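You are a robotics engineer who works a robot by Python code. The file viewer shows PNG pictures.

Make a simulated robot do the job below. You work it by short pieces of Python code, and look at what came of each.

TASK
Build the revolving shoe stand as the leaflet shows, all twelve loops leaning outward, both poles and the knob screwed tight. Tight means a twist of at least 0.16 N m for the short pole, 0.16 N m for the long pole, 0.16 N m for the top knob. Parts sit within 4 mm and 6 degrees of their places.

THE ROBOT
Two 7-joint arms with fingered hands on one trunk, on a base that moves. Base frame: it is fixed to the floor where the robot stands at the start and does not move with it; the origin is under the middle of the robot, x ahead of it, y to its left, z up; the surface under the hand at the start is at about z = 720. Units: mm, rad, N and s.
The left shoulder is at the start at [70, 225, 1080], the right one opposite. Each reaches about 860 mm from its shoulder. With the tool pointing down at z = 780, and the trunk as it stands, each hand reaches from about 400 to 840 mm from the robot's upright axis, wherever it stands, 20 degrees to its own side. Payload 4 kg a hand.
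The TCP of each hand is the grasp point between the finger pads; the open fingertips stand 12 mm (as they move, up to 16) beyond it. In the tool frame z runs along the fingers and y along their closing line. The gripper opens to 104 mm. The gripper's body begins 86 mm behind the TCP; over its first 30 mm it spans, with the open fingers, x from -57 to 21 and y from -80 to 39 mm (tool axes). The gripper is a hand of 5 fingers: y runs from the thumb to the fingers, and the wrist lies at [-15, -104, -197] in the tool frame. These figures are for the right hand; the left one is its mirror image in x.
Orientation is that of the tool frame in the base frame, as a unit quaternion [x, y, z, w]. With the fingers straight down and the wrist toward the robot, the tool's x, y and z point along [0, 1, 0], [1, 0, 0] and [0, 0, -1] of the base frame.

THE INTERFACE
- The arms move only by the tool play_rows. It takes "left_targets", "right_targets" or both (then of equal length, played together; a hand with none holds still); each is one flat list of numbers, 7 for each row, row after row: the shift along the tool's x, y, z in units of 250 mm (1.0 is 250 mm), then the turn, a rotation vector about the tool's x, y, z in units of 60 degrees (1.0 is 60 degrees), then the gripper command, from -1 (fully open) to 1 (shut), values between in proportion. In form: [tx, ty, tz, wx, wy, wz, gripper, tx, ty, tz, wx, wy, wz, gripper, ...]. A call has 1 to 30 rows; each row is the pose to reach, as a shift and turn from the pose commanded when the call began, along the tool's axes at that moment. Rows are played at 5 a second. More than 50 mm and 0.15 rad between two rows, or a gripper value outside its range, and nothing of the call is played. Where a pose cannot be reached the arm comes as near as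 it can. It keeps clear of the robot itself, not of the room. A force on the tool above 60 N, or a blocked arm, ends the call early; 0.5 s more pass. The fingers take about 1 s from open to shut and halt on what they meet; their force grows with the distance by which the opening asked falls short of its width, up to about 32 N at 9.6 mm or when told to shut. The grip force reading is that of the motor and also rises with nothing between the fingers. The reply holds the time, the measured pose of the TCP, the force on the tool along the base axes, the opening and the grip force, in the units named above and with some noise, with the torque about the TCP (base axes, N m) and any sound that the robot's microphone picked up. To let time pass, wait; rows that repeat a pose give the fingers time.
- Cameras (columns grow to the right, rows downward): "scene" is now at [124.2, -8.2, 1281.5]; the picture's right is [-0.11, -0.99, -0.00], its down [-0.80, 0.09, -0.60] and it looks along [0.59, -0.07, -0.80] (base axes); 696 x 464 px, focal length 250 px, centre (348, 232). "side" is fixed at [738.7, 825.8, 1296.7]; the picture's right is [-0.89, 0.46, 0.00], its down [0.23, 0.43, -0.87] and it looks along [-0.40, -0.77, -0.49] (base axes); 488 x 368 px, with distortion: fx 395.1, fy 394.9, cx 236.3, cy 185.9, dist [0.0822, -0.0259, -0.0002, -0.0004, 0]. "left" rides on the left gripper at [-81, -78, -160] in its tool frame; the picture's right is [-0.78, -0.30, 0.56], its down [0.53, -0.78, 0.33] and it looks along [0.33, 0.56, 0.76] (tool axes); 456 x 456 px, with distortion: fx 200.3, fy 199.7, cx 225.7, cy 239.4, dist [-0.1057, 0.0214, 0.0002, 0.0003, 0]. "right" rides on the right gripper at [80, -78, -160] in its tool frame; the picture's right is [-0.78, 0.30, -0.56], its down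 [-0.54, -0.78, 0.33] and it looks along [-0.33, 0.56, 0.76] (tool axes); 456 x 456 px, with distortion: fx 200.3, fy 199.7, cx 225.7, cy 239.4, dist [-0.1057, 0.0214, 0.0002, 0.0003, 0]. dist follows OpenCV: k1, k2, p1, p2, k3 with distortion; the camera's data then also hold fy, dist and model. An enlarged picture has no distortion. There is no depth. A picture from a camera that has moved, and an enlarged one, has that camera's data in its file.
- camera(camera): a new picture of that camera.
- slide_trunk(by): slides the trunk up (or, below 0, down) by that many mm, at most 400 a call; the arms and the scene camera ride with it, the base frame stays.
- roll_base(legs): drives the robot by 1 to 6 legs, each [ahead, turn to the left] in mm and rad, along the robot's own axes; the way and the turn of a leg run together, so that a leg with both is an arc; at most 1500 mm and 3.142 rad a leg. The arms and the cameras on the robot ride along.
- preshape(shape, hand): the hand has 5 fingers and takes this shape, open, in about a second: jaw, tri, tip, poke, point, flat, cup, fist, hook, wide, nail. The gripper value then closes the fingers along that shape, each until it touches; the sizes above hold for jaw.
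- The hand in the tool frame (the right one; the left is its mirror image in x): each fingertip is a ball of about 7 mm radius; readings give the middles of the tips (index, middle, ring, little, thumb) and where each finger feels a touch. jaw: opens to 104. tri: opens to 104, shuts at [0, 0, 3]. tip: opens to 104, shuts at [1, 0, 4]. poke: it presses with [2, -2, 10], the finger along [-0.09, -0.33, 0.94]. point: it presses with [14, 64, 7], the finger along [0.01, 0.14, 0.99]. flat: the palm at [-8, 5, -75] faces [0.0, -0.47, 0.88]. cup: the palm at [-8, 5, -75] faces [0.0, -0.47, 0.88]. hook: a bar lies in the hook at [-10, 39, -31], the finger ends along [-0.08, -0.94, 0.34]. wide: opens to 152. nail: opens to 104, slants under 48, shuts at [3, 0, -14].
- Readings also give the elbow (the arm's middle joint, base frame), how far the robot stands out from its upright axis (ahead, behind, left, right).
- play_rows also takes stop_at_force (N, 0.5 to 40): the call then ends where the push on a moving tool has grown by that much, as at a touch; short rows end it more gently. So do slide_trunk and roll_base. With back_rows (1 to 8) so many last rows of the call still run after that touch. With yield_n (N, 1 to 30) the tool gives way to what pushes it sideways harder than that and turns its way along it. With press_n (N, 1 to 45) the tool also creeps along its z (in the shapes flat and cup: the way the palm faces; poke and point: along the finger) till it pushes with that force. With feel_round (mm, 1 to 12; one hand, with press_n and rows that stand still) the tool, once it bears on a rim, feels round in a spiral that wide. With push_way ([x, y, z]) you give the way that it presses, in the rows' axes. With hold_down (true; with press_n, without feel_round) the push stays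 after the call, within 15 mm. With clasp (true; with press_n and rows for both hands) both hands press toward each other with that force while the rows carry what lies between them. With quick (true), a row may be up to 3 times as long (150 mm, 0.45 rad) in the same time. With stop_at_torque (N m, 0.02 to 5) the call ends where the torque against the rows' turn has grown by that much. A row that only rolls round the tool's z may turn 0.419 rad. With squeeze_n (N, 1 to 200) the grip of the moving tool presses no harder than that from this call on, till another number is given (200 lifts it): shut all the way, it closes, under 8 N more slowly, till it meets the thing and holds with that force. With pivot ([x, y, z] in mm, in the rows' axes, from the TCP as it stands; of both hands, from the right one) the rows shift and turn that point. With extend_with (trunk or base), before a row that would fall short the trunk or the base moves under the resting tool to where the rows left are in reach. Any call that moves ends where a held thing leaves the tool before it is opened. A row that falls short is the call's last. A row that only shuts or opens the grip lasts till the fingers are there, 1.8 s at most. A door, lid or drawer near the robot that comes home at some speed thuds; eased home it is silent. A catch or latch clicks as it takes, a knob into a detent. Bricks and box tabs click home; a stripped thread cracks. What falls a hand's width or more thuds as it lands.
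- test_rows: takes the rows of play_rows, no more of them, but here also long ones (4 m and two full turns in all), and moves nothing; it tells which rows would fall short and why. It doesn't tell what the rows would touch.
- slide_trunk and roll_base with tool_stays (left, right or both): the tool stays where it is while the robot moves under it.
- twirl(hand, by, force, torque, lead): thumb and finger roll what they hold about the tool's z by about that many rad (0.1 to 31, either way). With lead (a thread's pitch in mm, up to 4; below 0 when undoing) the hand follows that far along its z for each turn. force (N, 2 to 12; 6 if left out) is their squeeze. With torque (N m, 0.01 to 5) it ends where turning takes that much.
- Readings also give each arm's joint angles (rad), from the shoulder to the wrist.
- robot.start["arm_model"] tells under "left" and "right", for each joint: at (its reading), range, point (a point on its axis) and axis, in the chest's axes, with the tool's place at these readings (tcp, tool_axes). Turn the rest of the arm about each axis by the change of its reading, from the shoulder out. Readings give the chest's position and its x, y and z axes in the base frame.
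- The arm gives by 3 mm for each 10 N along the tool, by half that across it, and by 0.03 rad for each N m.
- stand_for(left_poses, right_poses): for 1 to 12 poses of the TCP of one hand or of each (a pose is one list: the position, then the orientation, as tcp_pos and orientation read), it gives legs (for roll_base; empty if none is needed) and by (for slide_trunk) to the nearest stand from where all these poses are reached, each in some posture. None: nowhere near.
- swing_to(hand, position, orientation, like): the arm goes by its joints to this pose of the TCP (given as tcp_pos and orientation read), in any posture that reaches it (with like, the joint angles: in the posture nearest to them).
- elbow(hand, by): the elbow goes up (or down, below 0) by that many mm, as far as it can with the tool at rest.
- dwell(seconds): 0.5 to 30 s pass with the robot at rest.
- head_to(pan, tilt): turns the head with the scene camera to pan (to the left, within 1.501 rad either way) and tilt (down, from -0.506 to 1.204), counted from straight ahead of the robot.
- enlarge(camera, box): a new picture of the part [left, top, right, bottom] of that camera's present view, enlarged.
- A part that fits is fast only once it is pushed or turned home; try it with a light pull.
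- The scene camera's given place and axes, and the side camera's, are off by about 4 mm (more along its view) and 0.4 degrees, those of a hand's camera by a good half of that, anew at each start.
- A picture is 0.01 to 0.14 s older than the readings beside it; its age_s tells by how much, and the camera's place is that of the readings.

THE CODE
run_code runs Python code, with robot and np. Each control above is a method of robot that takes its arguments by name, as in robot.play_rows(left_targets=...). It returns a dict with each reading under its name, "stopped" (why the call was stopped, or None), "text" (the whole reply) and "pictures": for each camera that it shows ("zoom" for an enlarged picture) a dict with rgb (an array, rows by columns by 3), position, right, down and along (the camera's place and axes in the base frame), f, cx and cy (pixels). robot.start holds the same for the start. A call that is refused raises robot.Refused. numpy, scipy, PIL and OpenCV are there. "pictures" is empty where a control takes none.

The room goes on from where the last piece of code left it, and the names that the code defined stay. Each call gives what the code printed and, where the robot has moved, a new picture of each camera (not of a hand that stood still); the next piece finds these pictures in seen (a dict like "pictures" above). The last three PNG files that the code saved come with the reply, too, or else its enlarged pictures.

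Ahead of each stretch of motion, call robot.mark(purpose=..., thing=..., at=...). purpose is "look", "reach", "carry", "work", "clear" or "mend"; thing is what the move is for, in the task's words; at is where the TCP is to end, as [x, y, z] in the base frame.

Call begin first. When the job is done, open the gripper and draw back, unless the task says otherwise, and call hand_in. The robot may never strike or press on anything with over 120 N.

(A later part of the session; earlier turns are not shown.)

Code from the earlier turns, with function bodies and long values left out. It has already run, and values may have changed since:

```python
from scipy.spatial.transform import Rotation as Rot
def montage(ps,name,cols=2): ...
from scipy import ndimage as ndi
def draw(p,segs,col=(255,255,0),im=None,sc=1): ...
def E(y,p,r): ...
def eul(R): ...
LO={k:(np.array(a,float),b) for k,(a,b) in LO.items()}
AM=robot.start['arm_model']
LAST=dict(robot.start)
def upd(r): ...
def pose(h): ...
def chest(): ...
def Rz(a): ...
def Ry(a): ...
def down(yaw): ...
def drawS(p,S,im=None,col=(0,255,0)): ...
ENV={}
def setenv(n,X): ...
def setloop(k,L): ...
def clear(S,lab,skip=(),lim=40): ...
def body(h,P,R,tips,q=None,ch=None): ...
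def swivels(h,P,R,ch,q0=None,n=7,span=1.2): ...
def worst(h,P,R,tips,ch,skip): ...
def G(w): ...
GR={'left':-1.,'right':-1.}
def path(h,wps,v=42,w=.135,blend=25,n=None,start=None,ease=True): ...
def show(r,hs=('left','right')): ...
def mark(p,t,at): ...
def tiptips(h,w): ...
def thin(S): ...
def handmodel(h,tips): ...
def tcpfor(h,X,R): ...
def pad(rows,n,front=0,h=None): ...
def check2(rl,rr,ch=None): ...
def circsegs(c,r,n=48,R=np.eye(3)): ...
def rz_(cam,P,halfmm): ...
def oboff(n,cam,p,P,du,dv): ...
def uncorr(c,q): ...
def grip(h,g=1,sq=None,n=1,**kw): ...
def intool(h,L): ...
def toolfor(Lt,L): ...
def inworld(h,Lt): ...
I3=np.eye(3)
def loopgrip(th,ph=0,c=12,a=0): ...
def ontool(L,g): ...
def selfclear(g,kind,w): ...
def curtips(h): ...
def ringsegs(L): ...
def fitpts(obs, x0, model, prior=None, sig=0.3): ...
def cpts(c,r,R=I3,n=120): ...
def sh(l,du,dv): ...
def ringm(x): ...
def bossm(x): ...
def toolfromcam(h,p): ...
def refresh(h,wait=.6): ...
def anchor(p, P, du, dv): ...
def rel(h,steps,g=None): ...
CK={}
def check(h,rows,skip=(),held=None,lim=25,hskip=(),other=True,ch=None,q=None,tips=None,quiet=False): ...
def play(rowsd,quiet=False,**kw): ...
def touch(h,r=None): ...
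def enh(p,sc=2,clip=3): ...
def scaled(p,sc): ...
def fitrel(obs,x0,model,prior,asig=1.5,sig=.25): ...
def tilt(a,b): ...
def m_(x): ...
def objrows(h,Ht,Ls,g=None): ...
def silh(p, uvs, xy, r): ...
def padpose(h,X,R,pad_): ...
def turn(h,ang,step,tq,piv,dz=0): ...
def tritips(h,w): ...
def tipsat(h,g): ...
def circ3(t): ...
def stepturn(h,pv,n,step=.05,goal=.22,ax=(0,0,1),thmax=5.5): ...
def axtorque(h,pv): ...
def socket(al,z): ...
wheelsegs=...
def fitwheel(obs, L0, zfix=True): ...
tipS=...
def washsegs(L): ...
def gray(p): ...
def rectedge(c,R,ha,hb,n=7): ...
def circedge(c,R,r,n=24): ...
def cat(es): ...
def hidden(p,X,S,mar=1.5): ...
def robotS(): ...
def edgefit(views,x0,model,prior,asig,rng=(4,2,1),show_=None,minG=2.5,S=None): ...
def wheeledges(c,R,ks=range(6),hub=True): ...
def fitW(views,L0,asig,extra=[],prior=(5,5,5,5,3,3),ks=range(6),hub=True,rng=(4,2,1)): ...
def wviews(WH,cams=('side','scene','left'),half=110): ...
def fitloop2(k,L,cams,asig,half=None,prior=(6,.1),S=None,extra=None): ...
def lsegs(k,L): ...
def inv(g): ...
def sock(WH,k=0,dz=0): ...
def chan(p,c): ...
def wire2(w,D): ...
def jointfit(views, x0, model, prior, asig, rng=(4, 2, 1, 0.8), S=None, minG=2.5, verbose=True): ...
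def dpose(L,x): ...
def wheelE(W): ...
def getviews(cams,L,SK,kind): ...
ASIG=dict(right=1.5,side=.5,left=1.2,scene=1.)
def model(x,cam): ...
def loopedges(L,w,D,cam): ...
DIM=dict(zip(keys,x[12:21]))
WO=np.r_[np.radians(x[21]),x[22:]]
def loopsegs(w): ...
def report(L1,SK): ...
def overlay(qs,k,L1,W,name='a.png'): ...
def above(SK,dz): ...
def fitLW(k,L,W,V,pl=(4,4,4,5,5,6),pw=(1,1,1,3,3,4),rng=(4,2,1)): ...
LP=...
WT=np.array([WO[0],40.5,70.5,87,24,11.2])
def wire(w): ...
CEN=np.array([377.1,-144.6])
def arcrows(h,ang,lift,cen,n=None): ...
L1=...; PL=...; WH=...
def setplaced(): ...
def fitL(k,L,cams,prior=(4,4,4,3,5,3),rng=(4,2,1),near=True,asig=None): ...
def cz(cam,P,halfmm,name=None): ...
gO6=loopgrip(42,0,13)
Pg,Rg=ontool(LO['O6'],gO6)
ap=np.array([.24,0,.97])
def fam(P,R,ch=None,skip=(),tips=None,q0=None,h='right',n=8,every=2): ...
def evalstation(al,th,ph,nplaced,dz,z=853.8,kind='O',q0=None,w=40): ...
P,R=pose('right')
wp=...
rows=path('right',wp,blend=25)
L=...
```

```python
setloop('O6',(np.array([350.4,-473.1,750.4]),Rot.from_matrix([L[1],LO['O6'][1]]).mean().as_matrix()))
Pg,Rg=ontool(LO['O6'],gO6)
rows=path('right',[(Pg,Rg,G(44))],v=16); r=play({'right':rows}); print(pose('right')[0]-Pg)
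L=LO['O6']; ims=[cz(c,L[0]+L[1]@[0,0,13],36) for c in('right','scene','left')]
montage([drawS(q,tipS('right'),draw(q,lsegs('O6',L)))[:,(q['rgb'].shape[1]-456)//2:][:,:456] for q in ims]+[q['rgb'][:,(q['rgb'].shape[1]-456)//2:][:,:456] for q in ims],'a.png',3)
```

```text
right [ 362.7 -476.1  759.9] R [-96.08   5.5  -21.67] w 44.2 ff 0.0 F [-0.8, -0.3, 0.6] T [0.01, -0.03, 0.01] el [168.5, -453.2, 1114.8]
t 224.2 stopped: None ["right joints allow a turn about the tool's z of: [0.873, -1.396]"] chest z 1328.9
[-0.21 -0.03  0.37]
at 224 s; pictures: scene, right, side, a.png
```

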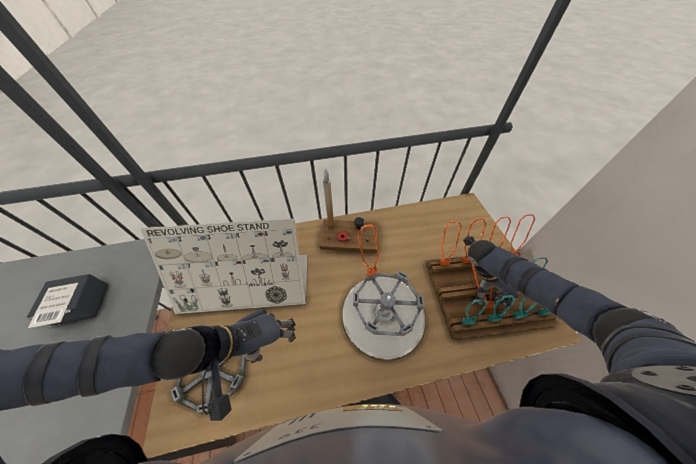

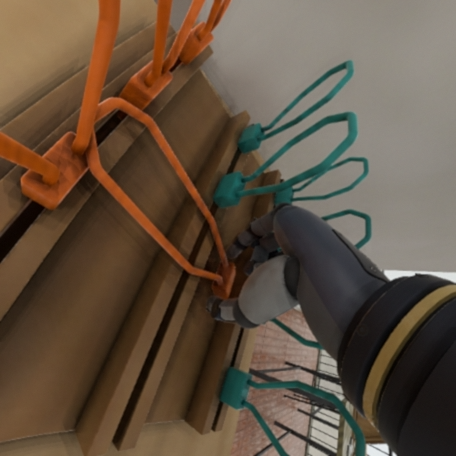

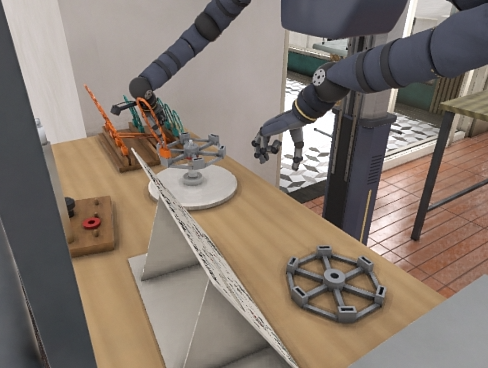

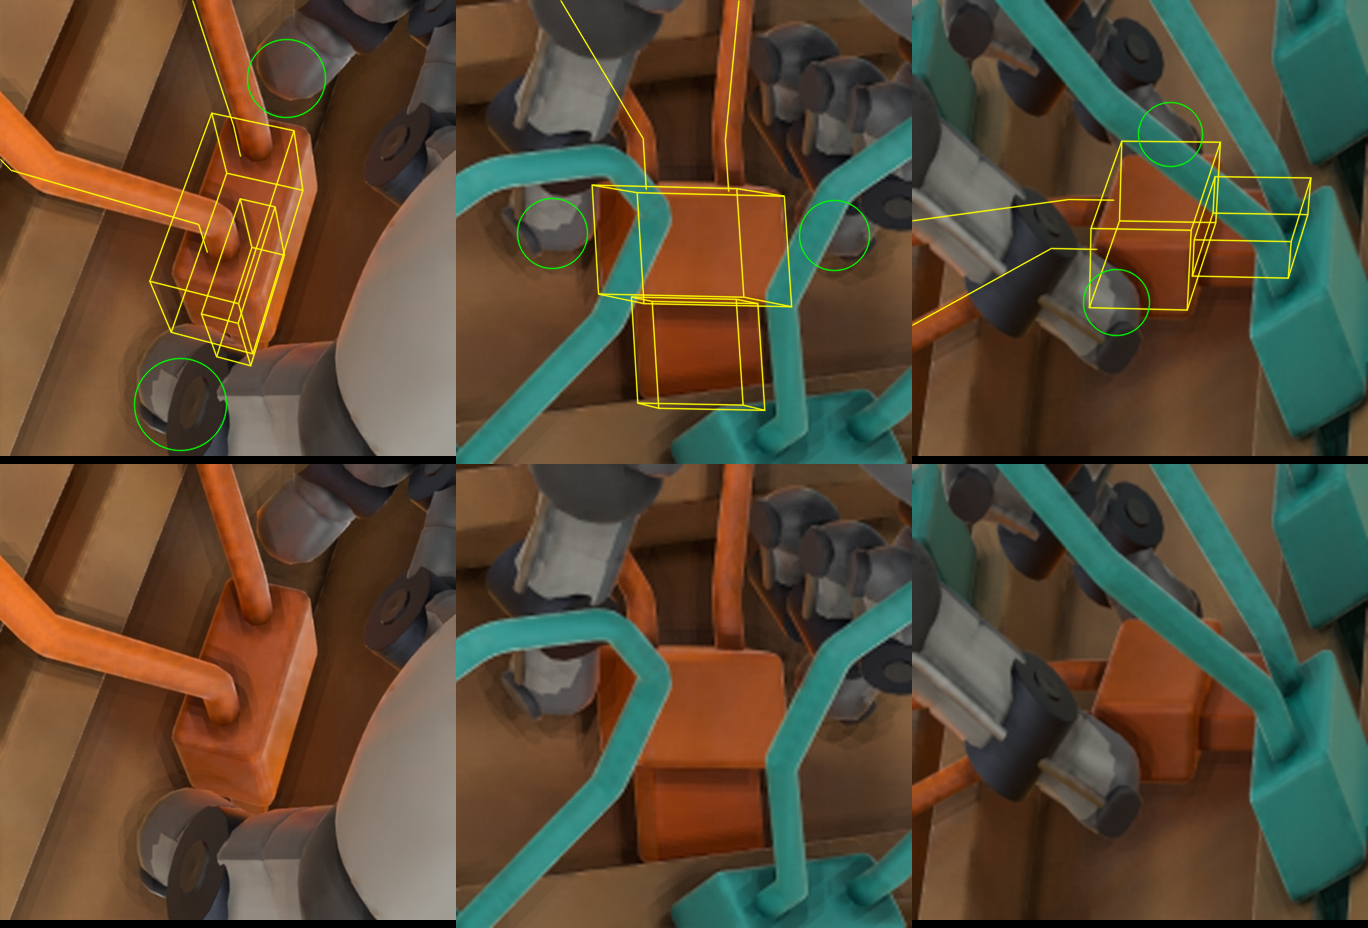

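```python
P,R=pose('right')
r=play({'right':[(P+R@[-2,0,-.5],R,G(40)),(P+R@[-2,0,-.5],R,1),(P+R@[-2,0,-.5],R,1)]},squeeze_n=18); print(touch('right'))
if LAST['right_finger_force']<14: r=grip('right',1,18)
BIAS=np.array([2.2,0,-.5])
Ht=inv(gO6); ENV.pop('O6',None); L=inworld('right',Ht); held=LP['O'][::5]@Ht[1].T+Ht[0]
V=[(c,cz(c,WH[0]+[0,0,0],110)) for c in('side','scene','left')]
x,qs=jointfit(V,np.zeros(6),lambda x,cam:[wheelE(dpose(WH,x))],[1,1,1,3,3,5],{c:ASIG[c] for c,p in V}); WH=dpose(WH,x); print(WH[0],eul(WH[1])); setplaced()
SK=sock(WH,1)
wp=[toolfor(Ht,(L[0]+[3,0,14],L[1]@Ry(-4))),toolfor(Ht,(L[0]+ap*125,L[1]@Ry(-6))),toolfor(Ht,([400,-430,950],E(10,30,0))),toolfor(Ht,([385,-290,965],E(45,5,0))),toolfor(Ht,([372,-150,950],E(75,0,0))),toolfor(Ht,(SK[0]+[-4,-8,62],SK[1])),toolfor(Ht,(SK[0]+[0,0,28]-BIAS,SK[1]))]
rows=path('right',wp,blend=22,v=40); check('right',rows,held=held,tips=curtips('right'))
```

```text
right [ 362.8 -477.9  761.6] R [-95.96   5.53 -21.56] w 26.4 ff 18.1 F [0.2, 0.8, 0.3] T [0.02, 0.0, -0.02] el [169.5, -457.4, 1115.0]
t 225.8 stopped: None ["right joints allow a turn about the tool's z of: [1.047, -1.396]"] chest z 1328.9
[[-0.2, 14.7, 3.5], None, None, None, [-0.1, -15.8, 2.5]]
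  shifts {'side': [-0.9, 0.4], 'scene': [0.8, 0.2], 'left': [-0.7, 0.1]} n {'side': [99], 'scene': [102], 'left': [98]} med 0.27
[ 377.4  -145.27  854.5 ] [20.23  2.1   0.09]
right 22 rows; ik err 0.1 joint margin 0.09 j 4 q [ 0.23  0.82 -1.12  2.1  -0.14 -0.74  1.91] elbow [ 131.34 -453.07 1098.28] 
   {'T2': (-0.6, 'f3', 1.0), 'T3': (4.9, 'f3', 0.0), 'T5': (17.3, 'f0', 0.0), 'O2*': (2.1, 'held', 0.5), 'O3*': (9.1, 'held', 0.5), 'T2*': (15.2, 'held', 0.0), 'T5*': (6.7, 'held', 2.0), 'rack*': (8.5, 'held', 0.0), 'wh*': (8.5, 'held', 21.0)}
at 226 s; pictures: scene, right, side, 617_zoom.png, 619_zoom.png, 621_zoom.png
```

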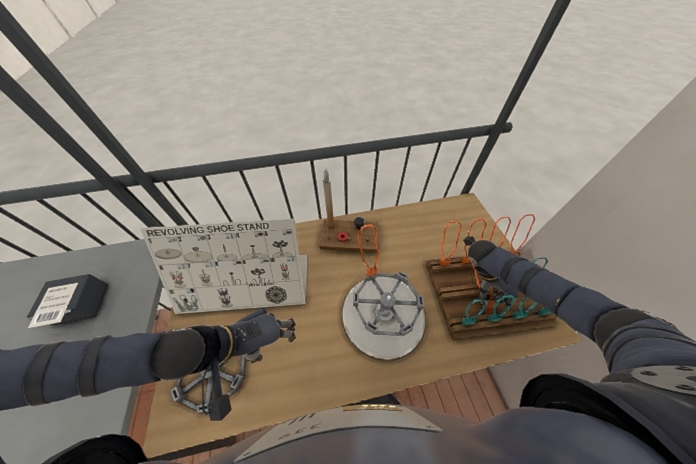

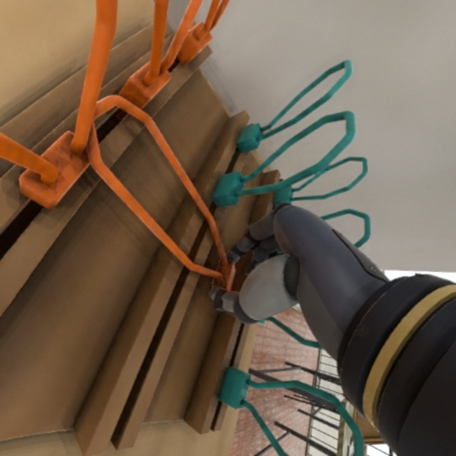

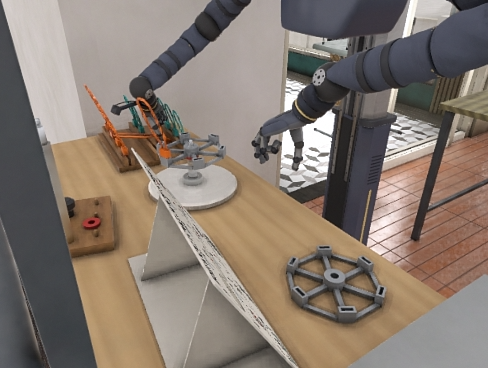

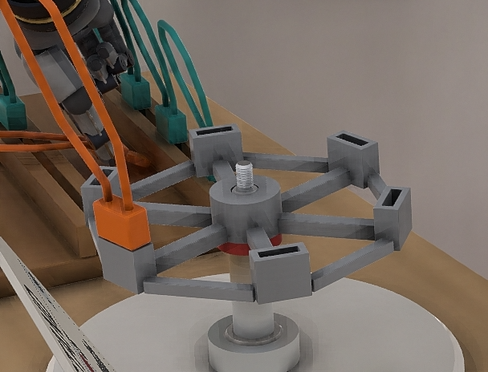

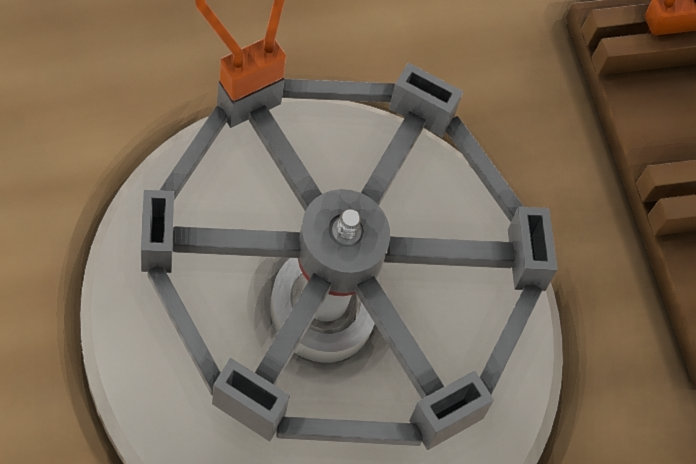

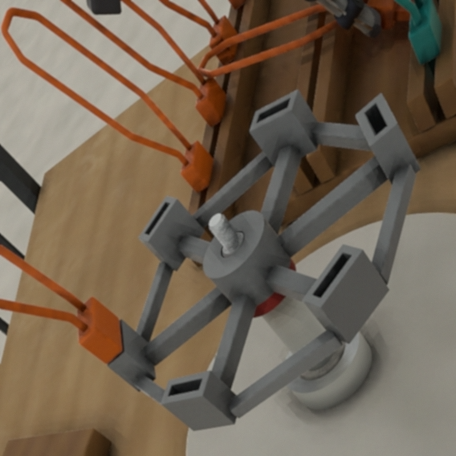

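```python
def minclear(h,poses,held,tips,skip=()):
    S0_,lab=handmodel(h,tips); m={}
    for P,R in poses:
        S=np.c_[S0_[:,:3]@R.T+P,S0_[:,3]]
        if held is not None: S=np.r_[S,np.c_[held@R.T+P,np.zeros(len(held))]]
        for n,t in ENV.items():
            if n in skip: continue
            d=(t.query(S[:,:3],distance_upper_bound=70)[0]-S[:,3]).min(); m[n]=min(m.get(n,99),d)
    return m
held=LP['O'][::2]@Ht[1].T+Ht[0]; tp=curtips('right'); far_=[n for n in ENV if n not in('O1','O2','O3','T2','T3','T5','T1')]
rs=np.random.RandomState(0); best=None
for it in range(60):
    v=np.array([3,-2,0,22,-4,0,0,0.]) if best is None else best[1]+rs.randn(8)*[2,2,1.5,4,4,3,1.5,2]
    A=(L[0]+[v[0],v[1],25],Rz(v[6])@L[1]@Ry(v[2])); B_=(L[0]+[v[3],v[4],125],Rz(v[7])@L[1]@Ry(v[5]))
    ps_=[p[:2] for p in path('right',[toolfor(Ht,A),toolfor(Ht,B_)],v=9,blend=0,ease=False)]
    m=minclear('right',ps_,held,tp,far_); sc_=min(m.values())
    if best is None or sc_>best[0]: best=(sc_,v,A,B_,m)
print(best[0],best[1],{k:round(v,1) for k,v in best[4].items()})
wp=[toolfor(Ht,best[2]),toolfor(Ht,best[3]),toolfor(Ht,([400,-430,955],E(10,30,0))),toolfor(Ht,([385,-290,965],E(45,5,0))),toolfor(Ht,([372,-150,950],E(75,0,0))),toolfor(Ht,(SK[0]+[-4,-8,62],SK[1])),toolfor(Ht,(SK[0]+[0,0,28]-BIAS,SK[1]))]
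rows=path('right',wp,blend=16,v=40); check('right',rows,held=held,tips=tp)
```

```text
1.5345008918964211 [ 5.09 -5.12 -1.55 21.92 -4.   -0.93 -0.85  5.85] {'O1': np.float64(18.9), 'O2': np.float64(2.4), 'O3': np.float64(3.6), 'T1': np.float64(61.6), 'T2': np.float64(1.5), 'T3': np.float64(2.8), 'T5': np.float64(2.7)}
right 22 rows; ik err 0.1 joint margin 0.09 j 4 q [ 0.23  0.82 -1.13  2.1  -0.14 -0.74  1.92] elbow [ 132.09 -453.35 1098.76] 
   {'O1': (22.5, 'cam', 0.0), 'O2': (19.4, 'cam', 0.0), 'T2': (1.7, 'f3', 1.0), 'T3': (3.6, 'f3', 0.5), 'T5': (14.8, 'f0', 0.0), 'O2*': (1.5, 'held', 0.5), 'O3*': (5.3, 'held', 0.5), 'T2*': (15.7, 'held', 3.0), 'T5*': (3.1, 'held', 1.5), 'rack*': (7.3, 'held', 0.0), 'wh*': (8.5, 'held', 21.0)}
at 226 s; pictures: none, as the robot has not moved
```

```python
def path(h,wps,v=42,w=.135,blend=25,n=None,start=None,ease=True,slow0=0,slow1=0,vs=14):
    P0,Q0=start or pose(h); pts=[(P0,Q0,GR[h])]
    for wp in wps:
        P=np.array(wp[0],float) if wp[0] is not None else pts[-1][0]; R=wp[1] if len(wp)>1 and wp[1] is not None else pts[-1][1]; g=wp[2] if len(wp)>2 and wp[2] is not None else pts[-1][2]
        pts.append((P,R,g))
    X=[]
    for (a,Ra,ga),(b,Rb,gb) in zip(pts[:-1],pts[1:]):
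        rv=Rot.from_matrix(Rb@Ra.T).as_rotvec(); m=max(2,int(max(np.linalg.norm(b-a),np.linalg.norm(rv)*v/w)))
        t=np.arange(m)/m; q=(Rot.from_rotvec(np.outer(t,rv))*Rot.from_matrix(Ra)).as_quat()
        X.append(np.c_[a+np.outer(t,b-a),q,ga+(gb-ga)*t])
    X=np.concatenate(X+[np.r_[pts[-1][0],Rot.from_matrix(pts[-1][1]).as_quat(),pts[-1][2]][None]])
    for i in range(1,len(X)):
        if X[i,3:7]@X[i-1,3:7]<0: X[i,3:7]*=-1
    if blend and len(pts)>2:
        k=min(len(X)-1,int(blend*2)); Y=np.r_[2*X[0]-X[k:0:-1],X,2*X[-1]-X[-2:-k-2:-1]]
        X=ndi.gaussian_filter1d(Y,blend/2,axis=0,mode='nearest',truncate=min(4,k/(blend/2)))[k:-k]
    Rr=Rot.from_quat(X[:,3:7]); dl=np.linalg.norm(np.diff(X[:,:3],axis=0),axis=1); ds=np.maximum(dl/v,(Rr[1:]*Rr[:-1].inv()).magnitude()/w)+1e-9
    u=np.cumsum(ds)*v; sp_=np.ones(len(ds))
    if slow0: sp_=np.minimum(sp_,(vs+np.maximum(u-slow0,0)*.5)/v)
    if slow1: sp_=np.minimum(sp_,(vs+np.maximum(u[-1]-u-slow1,0)*.5)/v)
    s=np.r_[0,np.cumsum(ds/sp_)]; N=n or max(1,int(np.ceil(s[-1]+(1.6 if ease and s[-1]>.3 else 0))))
    vel=np.ones(N)
    if ease and N>=3:
        i=np.arange(N); vel=np.minimum(1,np.minimum((i+1)/2.2,(N-i)/2.6))
    ss=np.cumsum(vel)/vel.sum()*s[-1]; Y=np.array([np.interp(ss,s,X[:,j]) for j in range(8)]).T
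    return [(y[:3],Rot.from_quat(y[3:7]).as_matrix(),float(np.clip(y[7],-1,1))) for y in Y]
def hoverfit(k,i,cams=('right','side','left','scene'),name='a.png',pl=(4,4,4,5,5,6),rng=(5,3,1.5,1)):
    global Ht,WH,SK,L1
    L=inworld('right',Ht); L=(L[0]+BIAS,L[1]); SK=sock(WH,i); V=getviews(cams,L,SK,k[0])
    L1,WH,qs=fitLW(k,L,WH,V,pl=pl,rng=rng); SK=sock(WH,i); report(L1,SK); overlay(qs,k,L1,WH,name); Ht=intool('right',L1)
rows=path('right',wp,blend=16,v=40,slow0=70,vs=16)
mark('carry','orange loop',toolfor(Ht,SK)[0])
if check('right',rows,held=held,tips=tp):
    r=play({'right':rows}); print(touch('right')); hoverfit('O6',1)
```

```text
right 25 rows; ik err 0.1 joint margin 0.09 j 4 q [ 0.23  0.82 -1.13  2.1  -0.14 -0.74  1.92] elbow [ 132.07 -453.35 1098.75] 
   {'O1': (18.4, 'cam', 0.0), 'O2': (17.1, 'cam', 0.0), 'T2': (1.7, 'f3', 3.0), 'T3': (3.0, 'f3', 2.0), 'T5': (12.6, 'f0', 0.0), 'rack': (19.1, 'f0', 0.0), 'O2*': (2.2, 'held', 2.5), 'O3*': (3.6, 'held', 2.0), 'T2*': (15.6, 'held', 0.5), 'T5*': (2.6, 'held', 4.0), 'rack*': (5.2, 'held', 0.0), 'wh*': (8.5, 'held', 24.0)}
right [389.4 -58.1 899.2] R [-9.73  1.77 41.4 ] w 25.7 ff 17.7 F [-0.2, -0.4, -0.7] T [0.02, 0.02, -0.05] el [133.1, -452.4, 1100.2]
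t 231.3 stopped: None ["right joints allow a turn about the tool's z of: [2.094, -5.585]"] chest z 1328.8
[[-0.3, 14.6, 2.8], None, None, None, [0.7, -15.6, 2.9]]
  shifts {'right': [-0.6, 0.6], 'side': [-0.1, 2.0], 'left': [0.0, 2.6], 'scene': [-0.4, 1.0]} n {'right': [138, 20], 'side': [162, 88], 'left': [170, 90], 'scene': [146, 52]} med 0.4
  dL [ 0.02 -0.46 -4.41 -2.99  0.4   2.84] wheel [ 377.28 -143.57  853.23] [20.25  2.13  0.02]
tab tip in socket frame [-2.8   2.29  7.04] rot [-0.22  2.66  2.77]
at 231 s; pictures: scene, right, side, a.png
```

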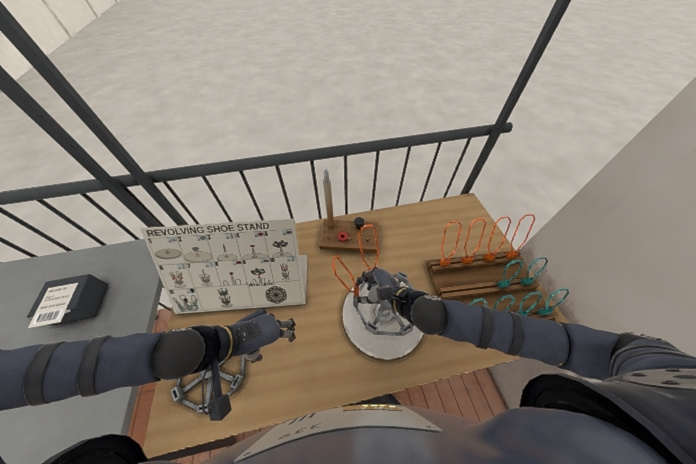

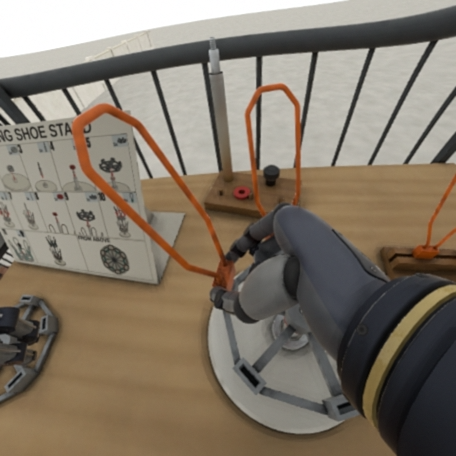

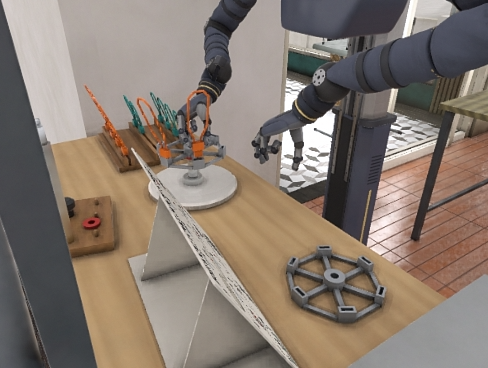

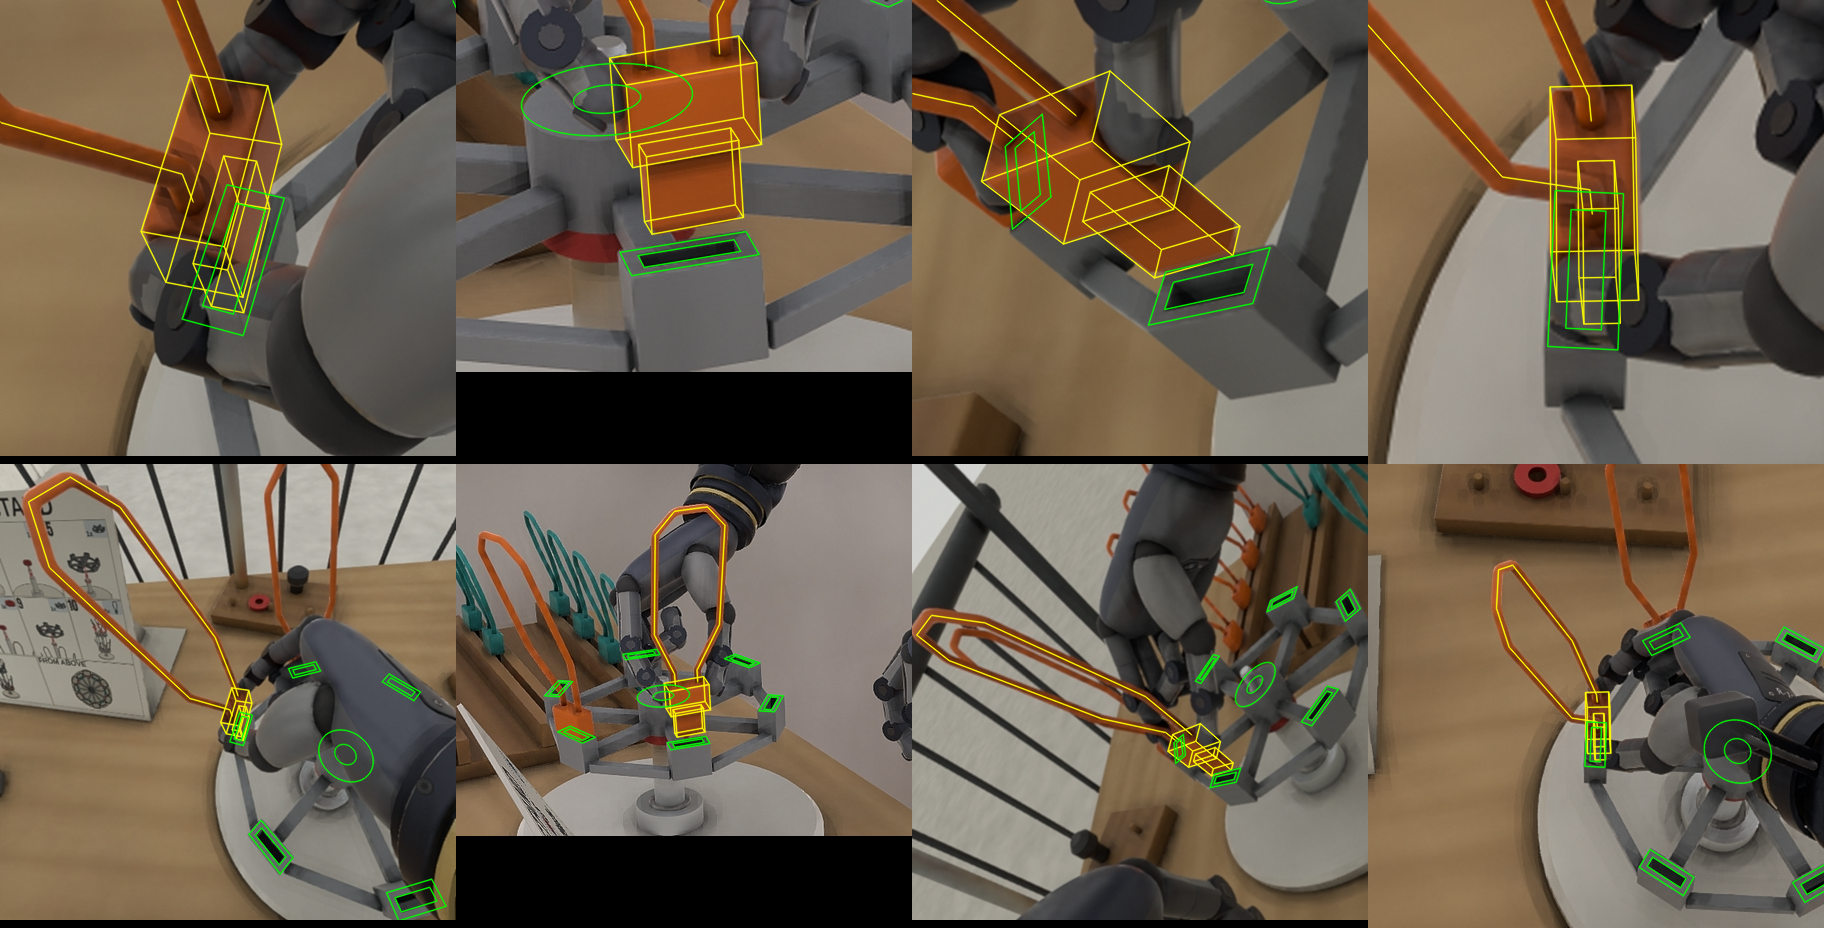

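```python
def insert(k,i,cams=('right','side','left','scene'),name='a.png',F=3.5):
    global WH,L1
    SK=sock(WH,i); mark('work','orange loop' if k[0]=='O' else 'teal loop',toolfor(Ht,SK)[0])
    rows=objrows('right',Ht,[above(SK,z) for z in(25,22.5,19,14.5,10,5.5,1.5,-2,-5)])
    r=play({'right':rows},stop_at_force=F); L=inworld('right',Ht); print('depth by arm',SK[1].T@(L[0]-SK[0]),touch('right'))
    L=(L[0]+[0,0,1],L[1]); V=getviews(cams,L,SK,k[0]); L1,WH,qs=fitLW(k,L,WH,V,pw=(.7,.7,.7,3,3,4),rng=(5,3,1.5,1)); S1=sock(WH,i); report(L1,S1); overlay(qs,k,L1,WH,name)
    return (S1[1].T@(L1[0]-S1[0]))[2]
gap=insert('O6',1)
```

```text
right [391.5 -57.4 871.4] R [-12.41   2.01  43.75] w 26.2 ff 17.7 F [0.0, 0.7, 2.3] T [-0.02, -0.04, 0.0] el [114.7, -440.5, 1084.4]
t 233.8 stopped: stopped in row 9 (right hand): the force on the tool changed by as much as was asked; the commanded pose now lies on the row's line, as far along as the tool got ["right joints allow a turn about the tool's z of: [2.269, -5.411]", "stopped in row 9 (right hand): the force on the tool changed by as much as was asked; the commanded pose now lies on the row's line, as far along as the tool got"] chest z 1328.8
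depth by arm [ 0.46 -0.52 -0.49] [[-0.5, 15.7, 3.1], None, None, None, [-0.2, -16.5, 2.8]]
  shifts {'right': [-0.5, 0.8], 'side': [-0.0, 1.4], 'left': [-1.1, 2.7], 'scene': [-1.4, 0.4]} n {'right': [144, 21], 'side': [167, 80], 'left': [154, 59], 'scene': [160, 45]} med 0.46
  dL [-0.02  0.35 -0.41  0.34 -0.68 -0.37] wheel [ 377.9  -142.36  853.24] [20.15  2.88 -1.27]
tab tip in socket frame [  0.08  -0.08 -17.67] rot [-0.6  -1.73 -0.18]
at 234 s; pictures: scene, right, side, a.png
```

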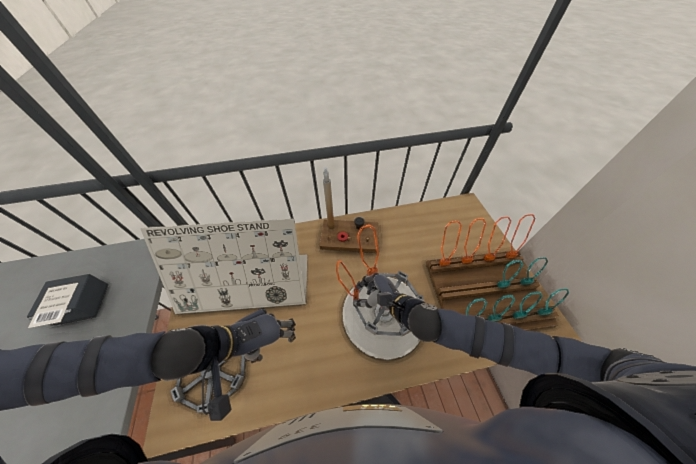

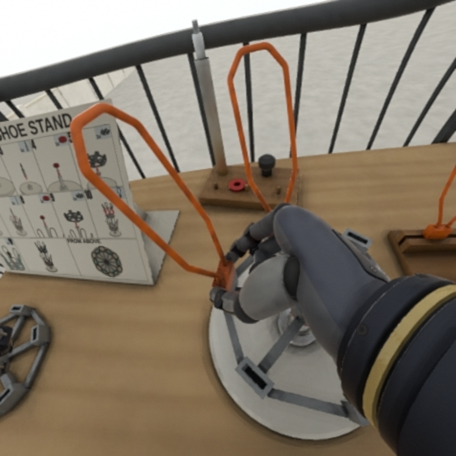

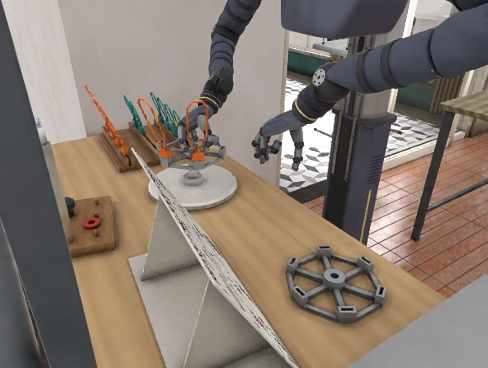

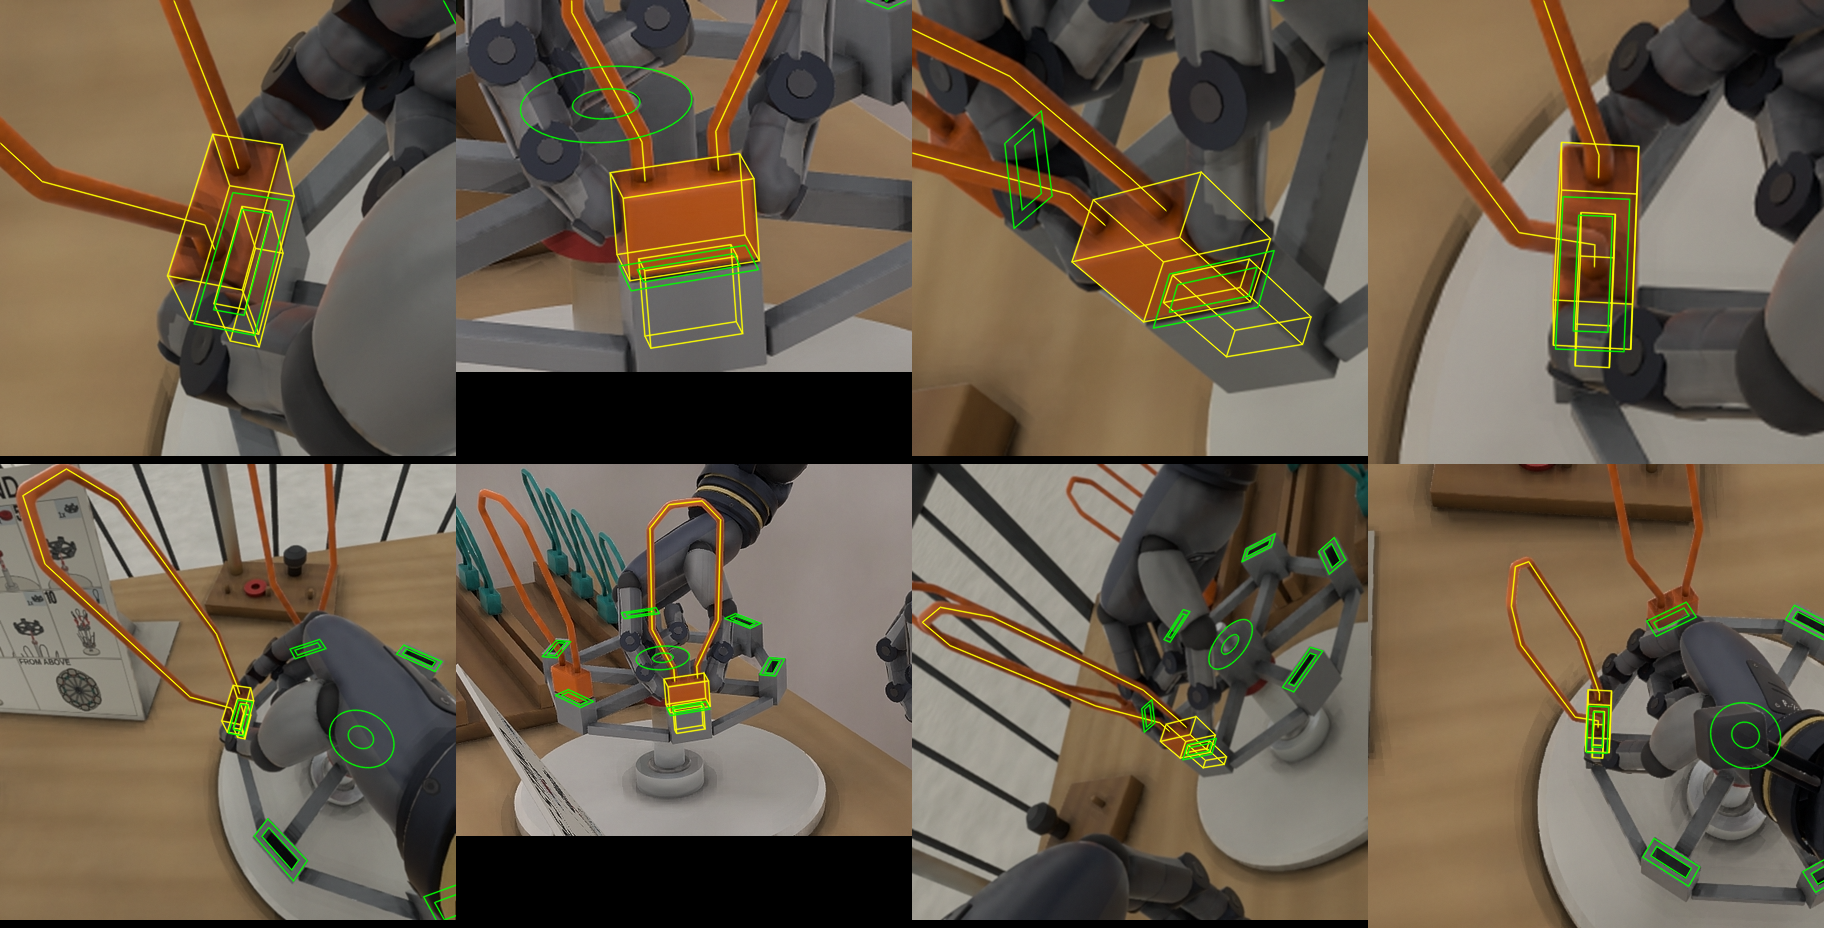

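```python
montage([cz(c,L1[0]+[0,0,-3],28) for c in('side','left')],'a.png')
```

```text
at 234 s; pictures: a.png
```

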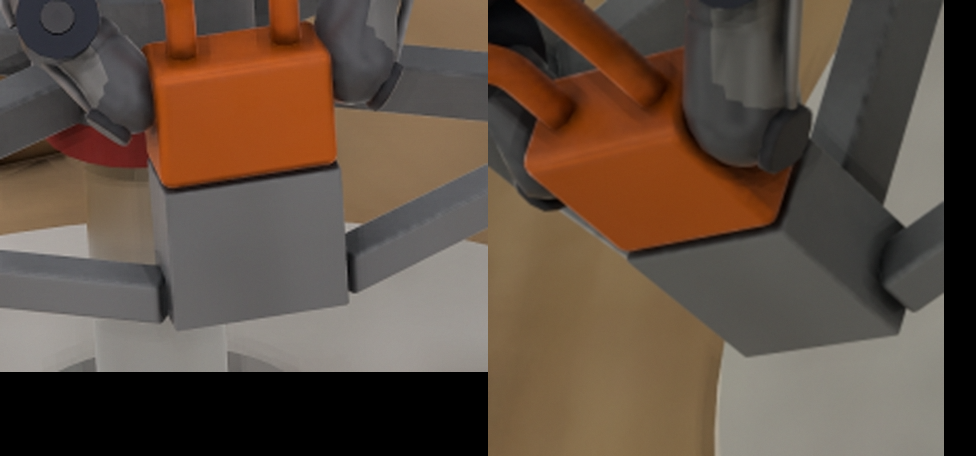

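```python
def arcrows(h,ang,lift,cen,n=None):
    P,R=pose(h); n=n or int(abs(ang)/7.4)+3; c=np.r_[cen,P[2]]; i=np.arange(n); v=np.minimum(1,np.minimum((i+1)/2.2,(n-i)/2.6)); s=np.cumsum(v)/v.sum()
    return [(c+Rz(ang*t)@(P-c)+[0,0,lift*min(1,t*8)],Rz(ang*t)@R,GR[h]) for t in s]
def turnrelease(k,i,ang,lift=.5,minc=4):
    global WH
    rows=arcrows('right',ang,lift,CEN-BIAS[:2]*.6) if ang else []
    if ang:
        # the placed loops turn along: check against them at the end pose
        W0=WH; WH=(WH[0],Rz(ang)@WH[1]); setplaced(); skip=['wh']+['p'+n for n in PL]
        ok=check('right',rows,tips=curtips('right'),skip=skip); q=CK['right']['q']
        c=clear(*body('right',rows[-1][0],rows[-1][1],tiptips('right',44),q),skip=('wh',),lim=25); print('  at end',c)
        if not ok or CK['right']['mg']<.04 or min([v[0] for v in c.values()]+[99])<minc: WH=W0; setplaced(); print('NOT DONE'); return False
        mark('work','lower wheel' if k[0]=='O' else 'upper wheel',rows[-1][0]); r=play({'right':rows})
    mark('clear','orange loop' if k[0]=='O' else 'teal loop',pose('right')[0]); r=upd(robot.play_rows(right_targets=[0,0,0,0,0,0,G(43)])); GR['right']=G(43); print('open',LAST['right_width'],LAST['right_contact_force'],LAST['right_joint angles'],LAST['right_elbow'])
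    PL[k]=i; setplaced(); return True
def wheelnow(cams=('side','scene','left'),name=None,pw=(.7,.7,.7,3,3,5),rng=(5,3,1.5,1)):
    # wheel pose from its free slots and its loops together
    global WH
    kind=next(iter(PL))[0] if PL else 'O'; V=[(c,cz(c,WH[0]+[0,0,45 if kind=='O' else 30],150 if kind=='O' else 130)) for c in cams]; w=WO if kind=='O' else WT
    free=[j for j in range(6) if j not in [v%6 for v in PL.values()]]; we=cat(wheeledges(np.zeros(3),I3,free))
    def model(x,cam):
        W=dpose(WH,x); E_=[(W[0]+we[0]@W[1].T,we[1]@W[1].T,we[2]@W[1].T,np.ones(len(we[0]),bool),'g')]
        for n,j in enumerate(PL.values()): S_=sock(W,j); E_.append(loopedges((S_[0]+S_[1][:,2]*x[6+2*n],S_[1]@Ry(x[7+2*n])),w,DIM,cam)+('o' if kind=='O' else 't',))
        return E_
    x,qs=jointfit(V,np.r_[np.zeros(6),[0,1.4]*len(PL)],model,list(pw)+[3,2]*len(PL),{c:ASIG[c] for c in cams},rng); WH=dpose(WH,x); setplaced()
    print('wheel',WH[0],eul(WH[1]),'gap,lean',dict(zip(PL,np.round(x[6:].reshape(-1,2),1).tolist())))
    if name:
        sg=sum([lsegs(k,(sock(WH,j)[0]+[0,0,x[6+2*n]],sock(WH,j)[1]@Ry(x[7+2*n]))) for n,(k,j) in enumerate(PL.items())],[])
        montage([draw(q,wheelsegs(WH),(0,255,0),draw(q,sg))[:,(q['rgb'].shape[1]-456)//2:][:,:456] for q in qs],name,3)
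WH=(np.array([377.2,-144.5,854.6]),WH[1])
if turnrelease('O6',1,-35): wheelnow(name='a.png')
```

```text
right 7 rows; ik err 0.2 joint margin 0.5 j 4 q [ 0.    0.47 -0.92  1.95 -0.57 -1.15  2.27] elbow [  82.8  -360.8  1028.22] 
   {'sp': (12.0, 'f3', 0.0)}
  at end {'sp': (12.2, 'f3'), 'pO5': (18.6, 'f0')}
right [437.3 -82.2 871.6] R [-47.42   2.25  43.7 ] w 26.2 ff 18.1 F [-0.4, 0.3, 0.0] T [0.0, 0.02, 0.0] el [77.4, -361.2, 1027.6]
t 235.5 stopped: None ["right joints allow a turn about the tool's z of: [1.745, -3.491]"] chest z 1329.3
open 43.4 [0.3, -0.4, 0.4] [-0.012, 0.469, -0.902, 1.953, -0.578, -1.136, 2.267] [77.4, -361.2, 1027.6]
  shifts {'side': [-1.3, 0.2], 'scene': [2.4, 0.2], 'left': [-0.4, -0.5]} n {'side': [52, 107, 120], 'scene': [36, 79, 64], 'left': [73, 60, 77]} med 0.31
wheel [ 377.74 -147.07  854.24] [-14.24   2.83  -0.56] gap,lean {'O5': [0.9, 1.3], 'O6': [0.8, -0.6]}
at 237 s; pictures: scene, right, side, a.png
```

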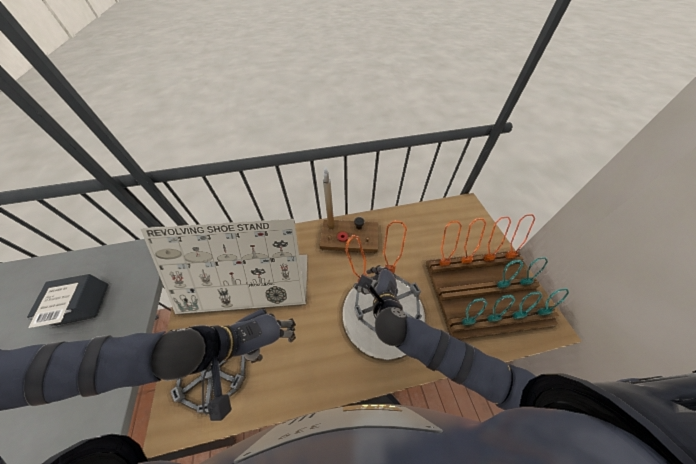

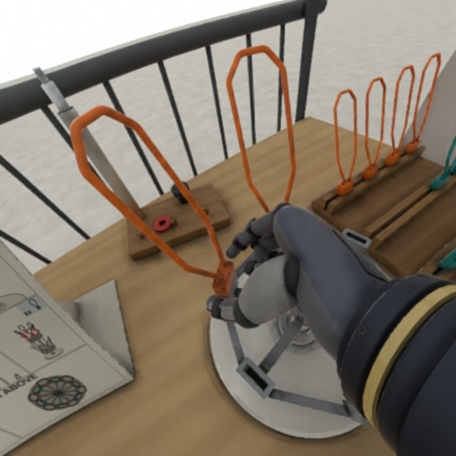

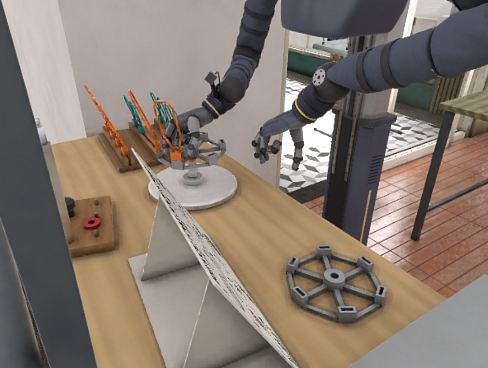

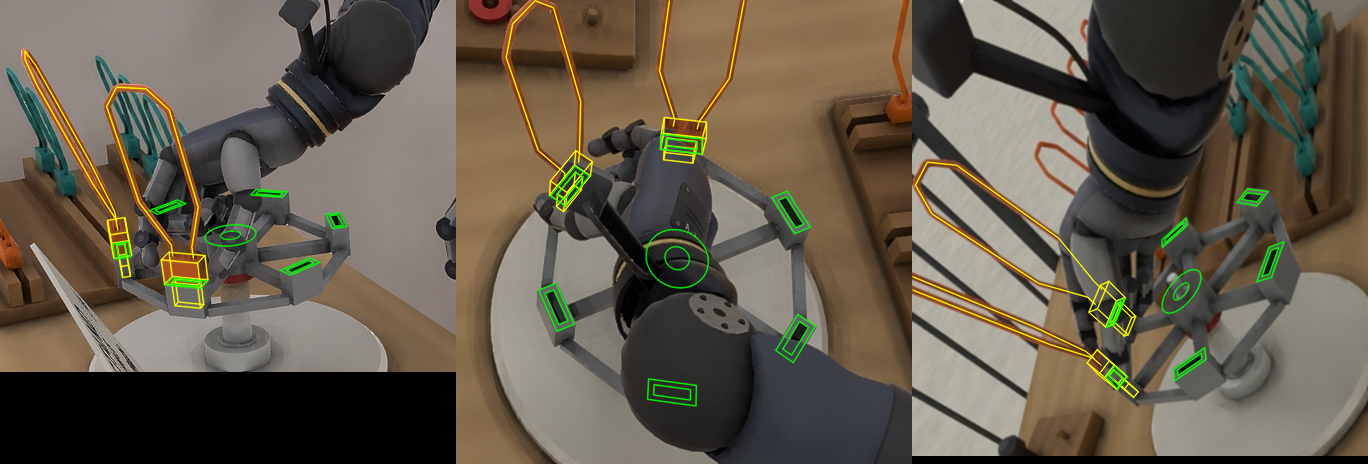

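```python
WH=(np.r_[CEN,854.5],WH[1]); setplaced()
def rackcheck(name='b.png'):
    ks=[k for k in LO if k in ENV]; sg=sum([lsegs(k,LO[k]) for k in ks],[])
    p=cz('scene',[420,-500,800],200); p2=cz('side',[440,-480,820],150); montage([draw(p,sg,sc=1.5),draw(p2,sg,sc=1.5)],name)
rackcheck()
def topick(k,g,mid,hover=40,w=44,ap=None,blend=25):
    Pg,Rg=ontool(LO[k],g); Pg=Pg-BIAS; ap=-Rg[:,2] if ap is None else np.array(ap)
    return path('right',mid+[(Pg+ap*150,Rg,G(w)),(Pg+ap*hover,Rg)],blend=blend),Pg,Rg
g=loopgrip(22,0,13); P,R=pose('right')
rows,Pg,Rg=topick('O2',g,[(P-R[:,2]*45,R),(P-R[:,2]*90+[0,-15,15],down(-50)@Ry(32)),([385,-280,975],down(-60)@Ry(22))])
check('right',rows); check('right',path('right',[(Pg,Rg)],start=rows[-1][:2],v=16),q=CK['right']['q'])
```

```text
right 15 rows; ik err 0.1 joint margin 0.08 j 4 q [ 0.15  0.69 -0.44  1.49 -0.03 -1.33  2.12] elbow [ 126.   -428.83 1075.94] 
   {'sp': (10.2, 'f3', 0.0), 'wh': (21.5, 'f3', 0.0), 'pO5': (23.6, 'f0', 0.0), 'pO6': (10.2, 'f0', 0.0), 'T5': (19.0, 'f2', 12.5), 'O2': (16.3, 'th', 14.0), 'O3': (23.1, 'f0', 14.0)}
right 5 rows; ik err 0.1 joint margin 0.69 j 6 q [ 0.21  0.62 -0.48  1.31 -0.07 -1.23  2.14] elbow [ 143.26 -409.   1065.36] 
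   {'O2': (4.0, 'th', 3.5), 'O3': (11.6, 'f0', 4.0), 'T5': (18.8, 'palm', 2.0), 'rack': (6.6, 'th', 4.0), 'O1': (23.4, 'cam', 4.0)}
at 237 s; pictures: none, as the robot has not moved
```

```python
def rackcheck(name='b.png'):
    ks=[k for k in LO if k in ENV]; sg=sum([lsegs(k,LO[k]) for k in ks],[])
    p=cz('scene',[420,-500,800],200); p2=cz('side',[440,-480,820],150); montage([draw(p,sg,sc=1.3),draw(p2,sg,sc=1.3)],name)
rackcheck()
def crop(i): return i[:,(i.shape[1]-456)//2:][:,:456]
def hoverpick(k,cams=('right','left','scene'),name='a.png'):
    L,qs=fitL(k,LO[k],cams,prior=(1.5,3,.7,1,2,1))
    montage([crop(drawS(q,tipS('right'),draw(q,lsegs(k,L)))) for q in qs[0::2]+qs[1::2]],name,len(cams)); return L
mark('reach','orange loop',Pg); r=play({'right':rows}); L=hoverpick('O2')
```

```text
right [ 499.6 -462.7  818.1] R [-89.74  -0.51  19.11] w 44.4 ff 0.1 F [-0.9, -0.4, -0.6] T [0.02, -0.02, 0.0] el [126.3, -429.4, 1074.2]
t 240.4 stopped: None ["right joints allow a turn about the tool's z of: [2.443, -6.283]"] chest z 1328.5
  shifts {'right': [-4.4, 0.4], 'left': [0.2, -0.6], 'scene': [0.1, 1.7]} n {'right': [168], 'left': [136], 'scene': [14]} med 0.63
O2 [ 514.41 -462.08  760.76] [ 0.79  3.29 -0.03] d [ 0.81 -1.08 -2.94 -0.03  0.19  0.34]
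at 240 s; pictures: scene, right, side, b.png, a.png
```

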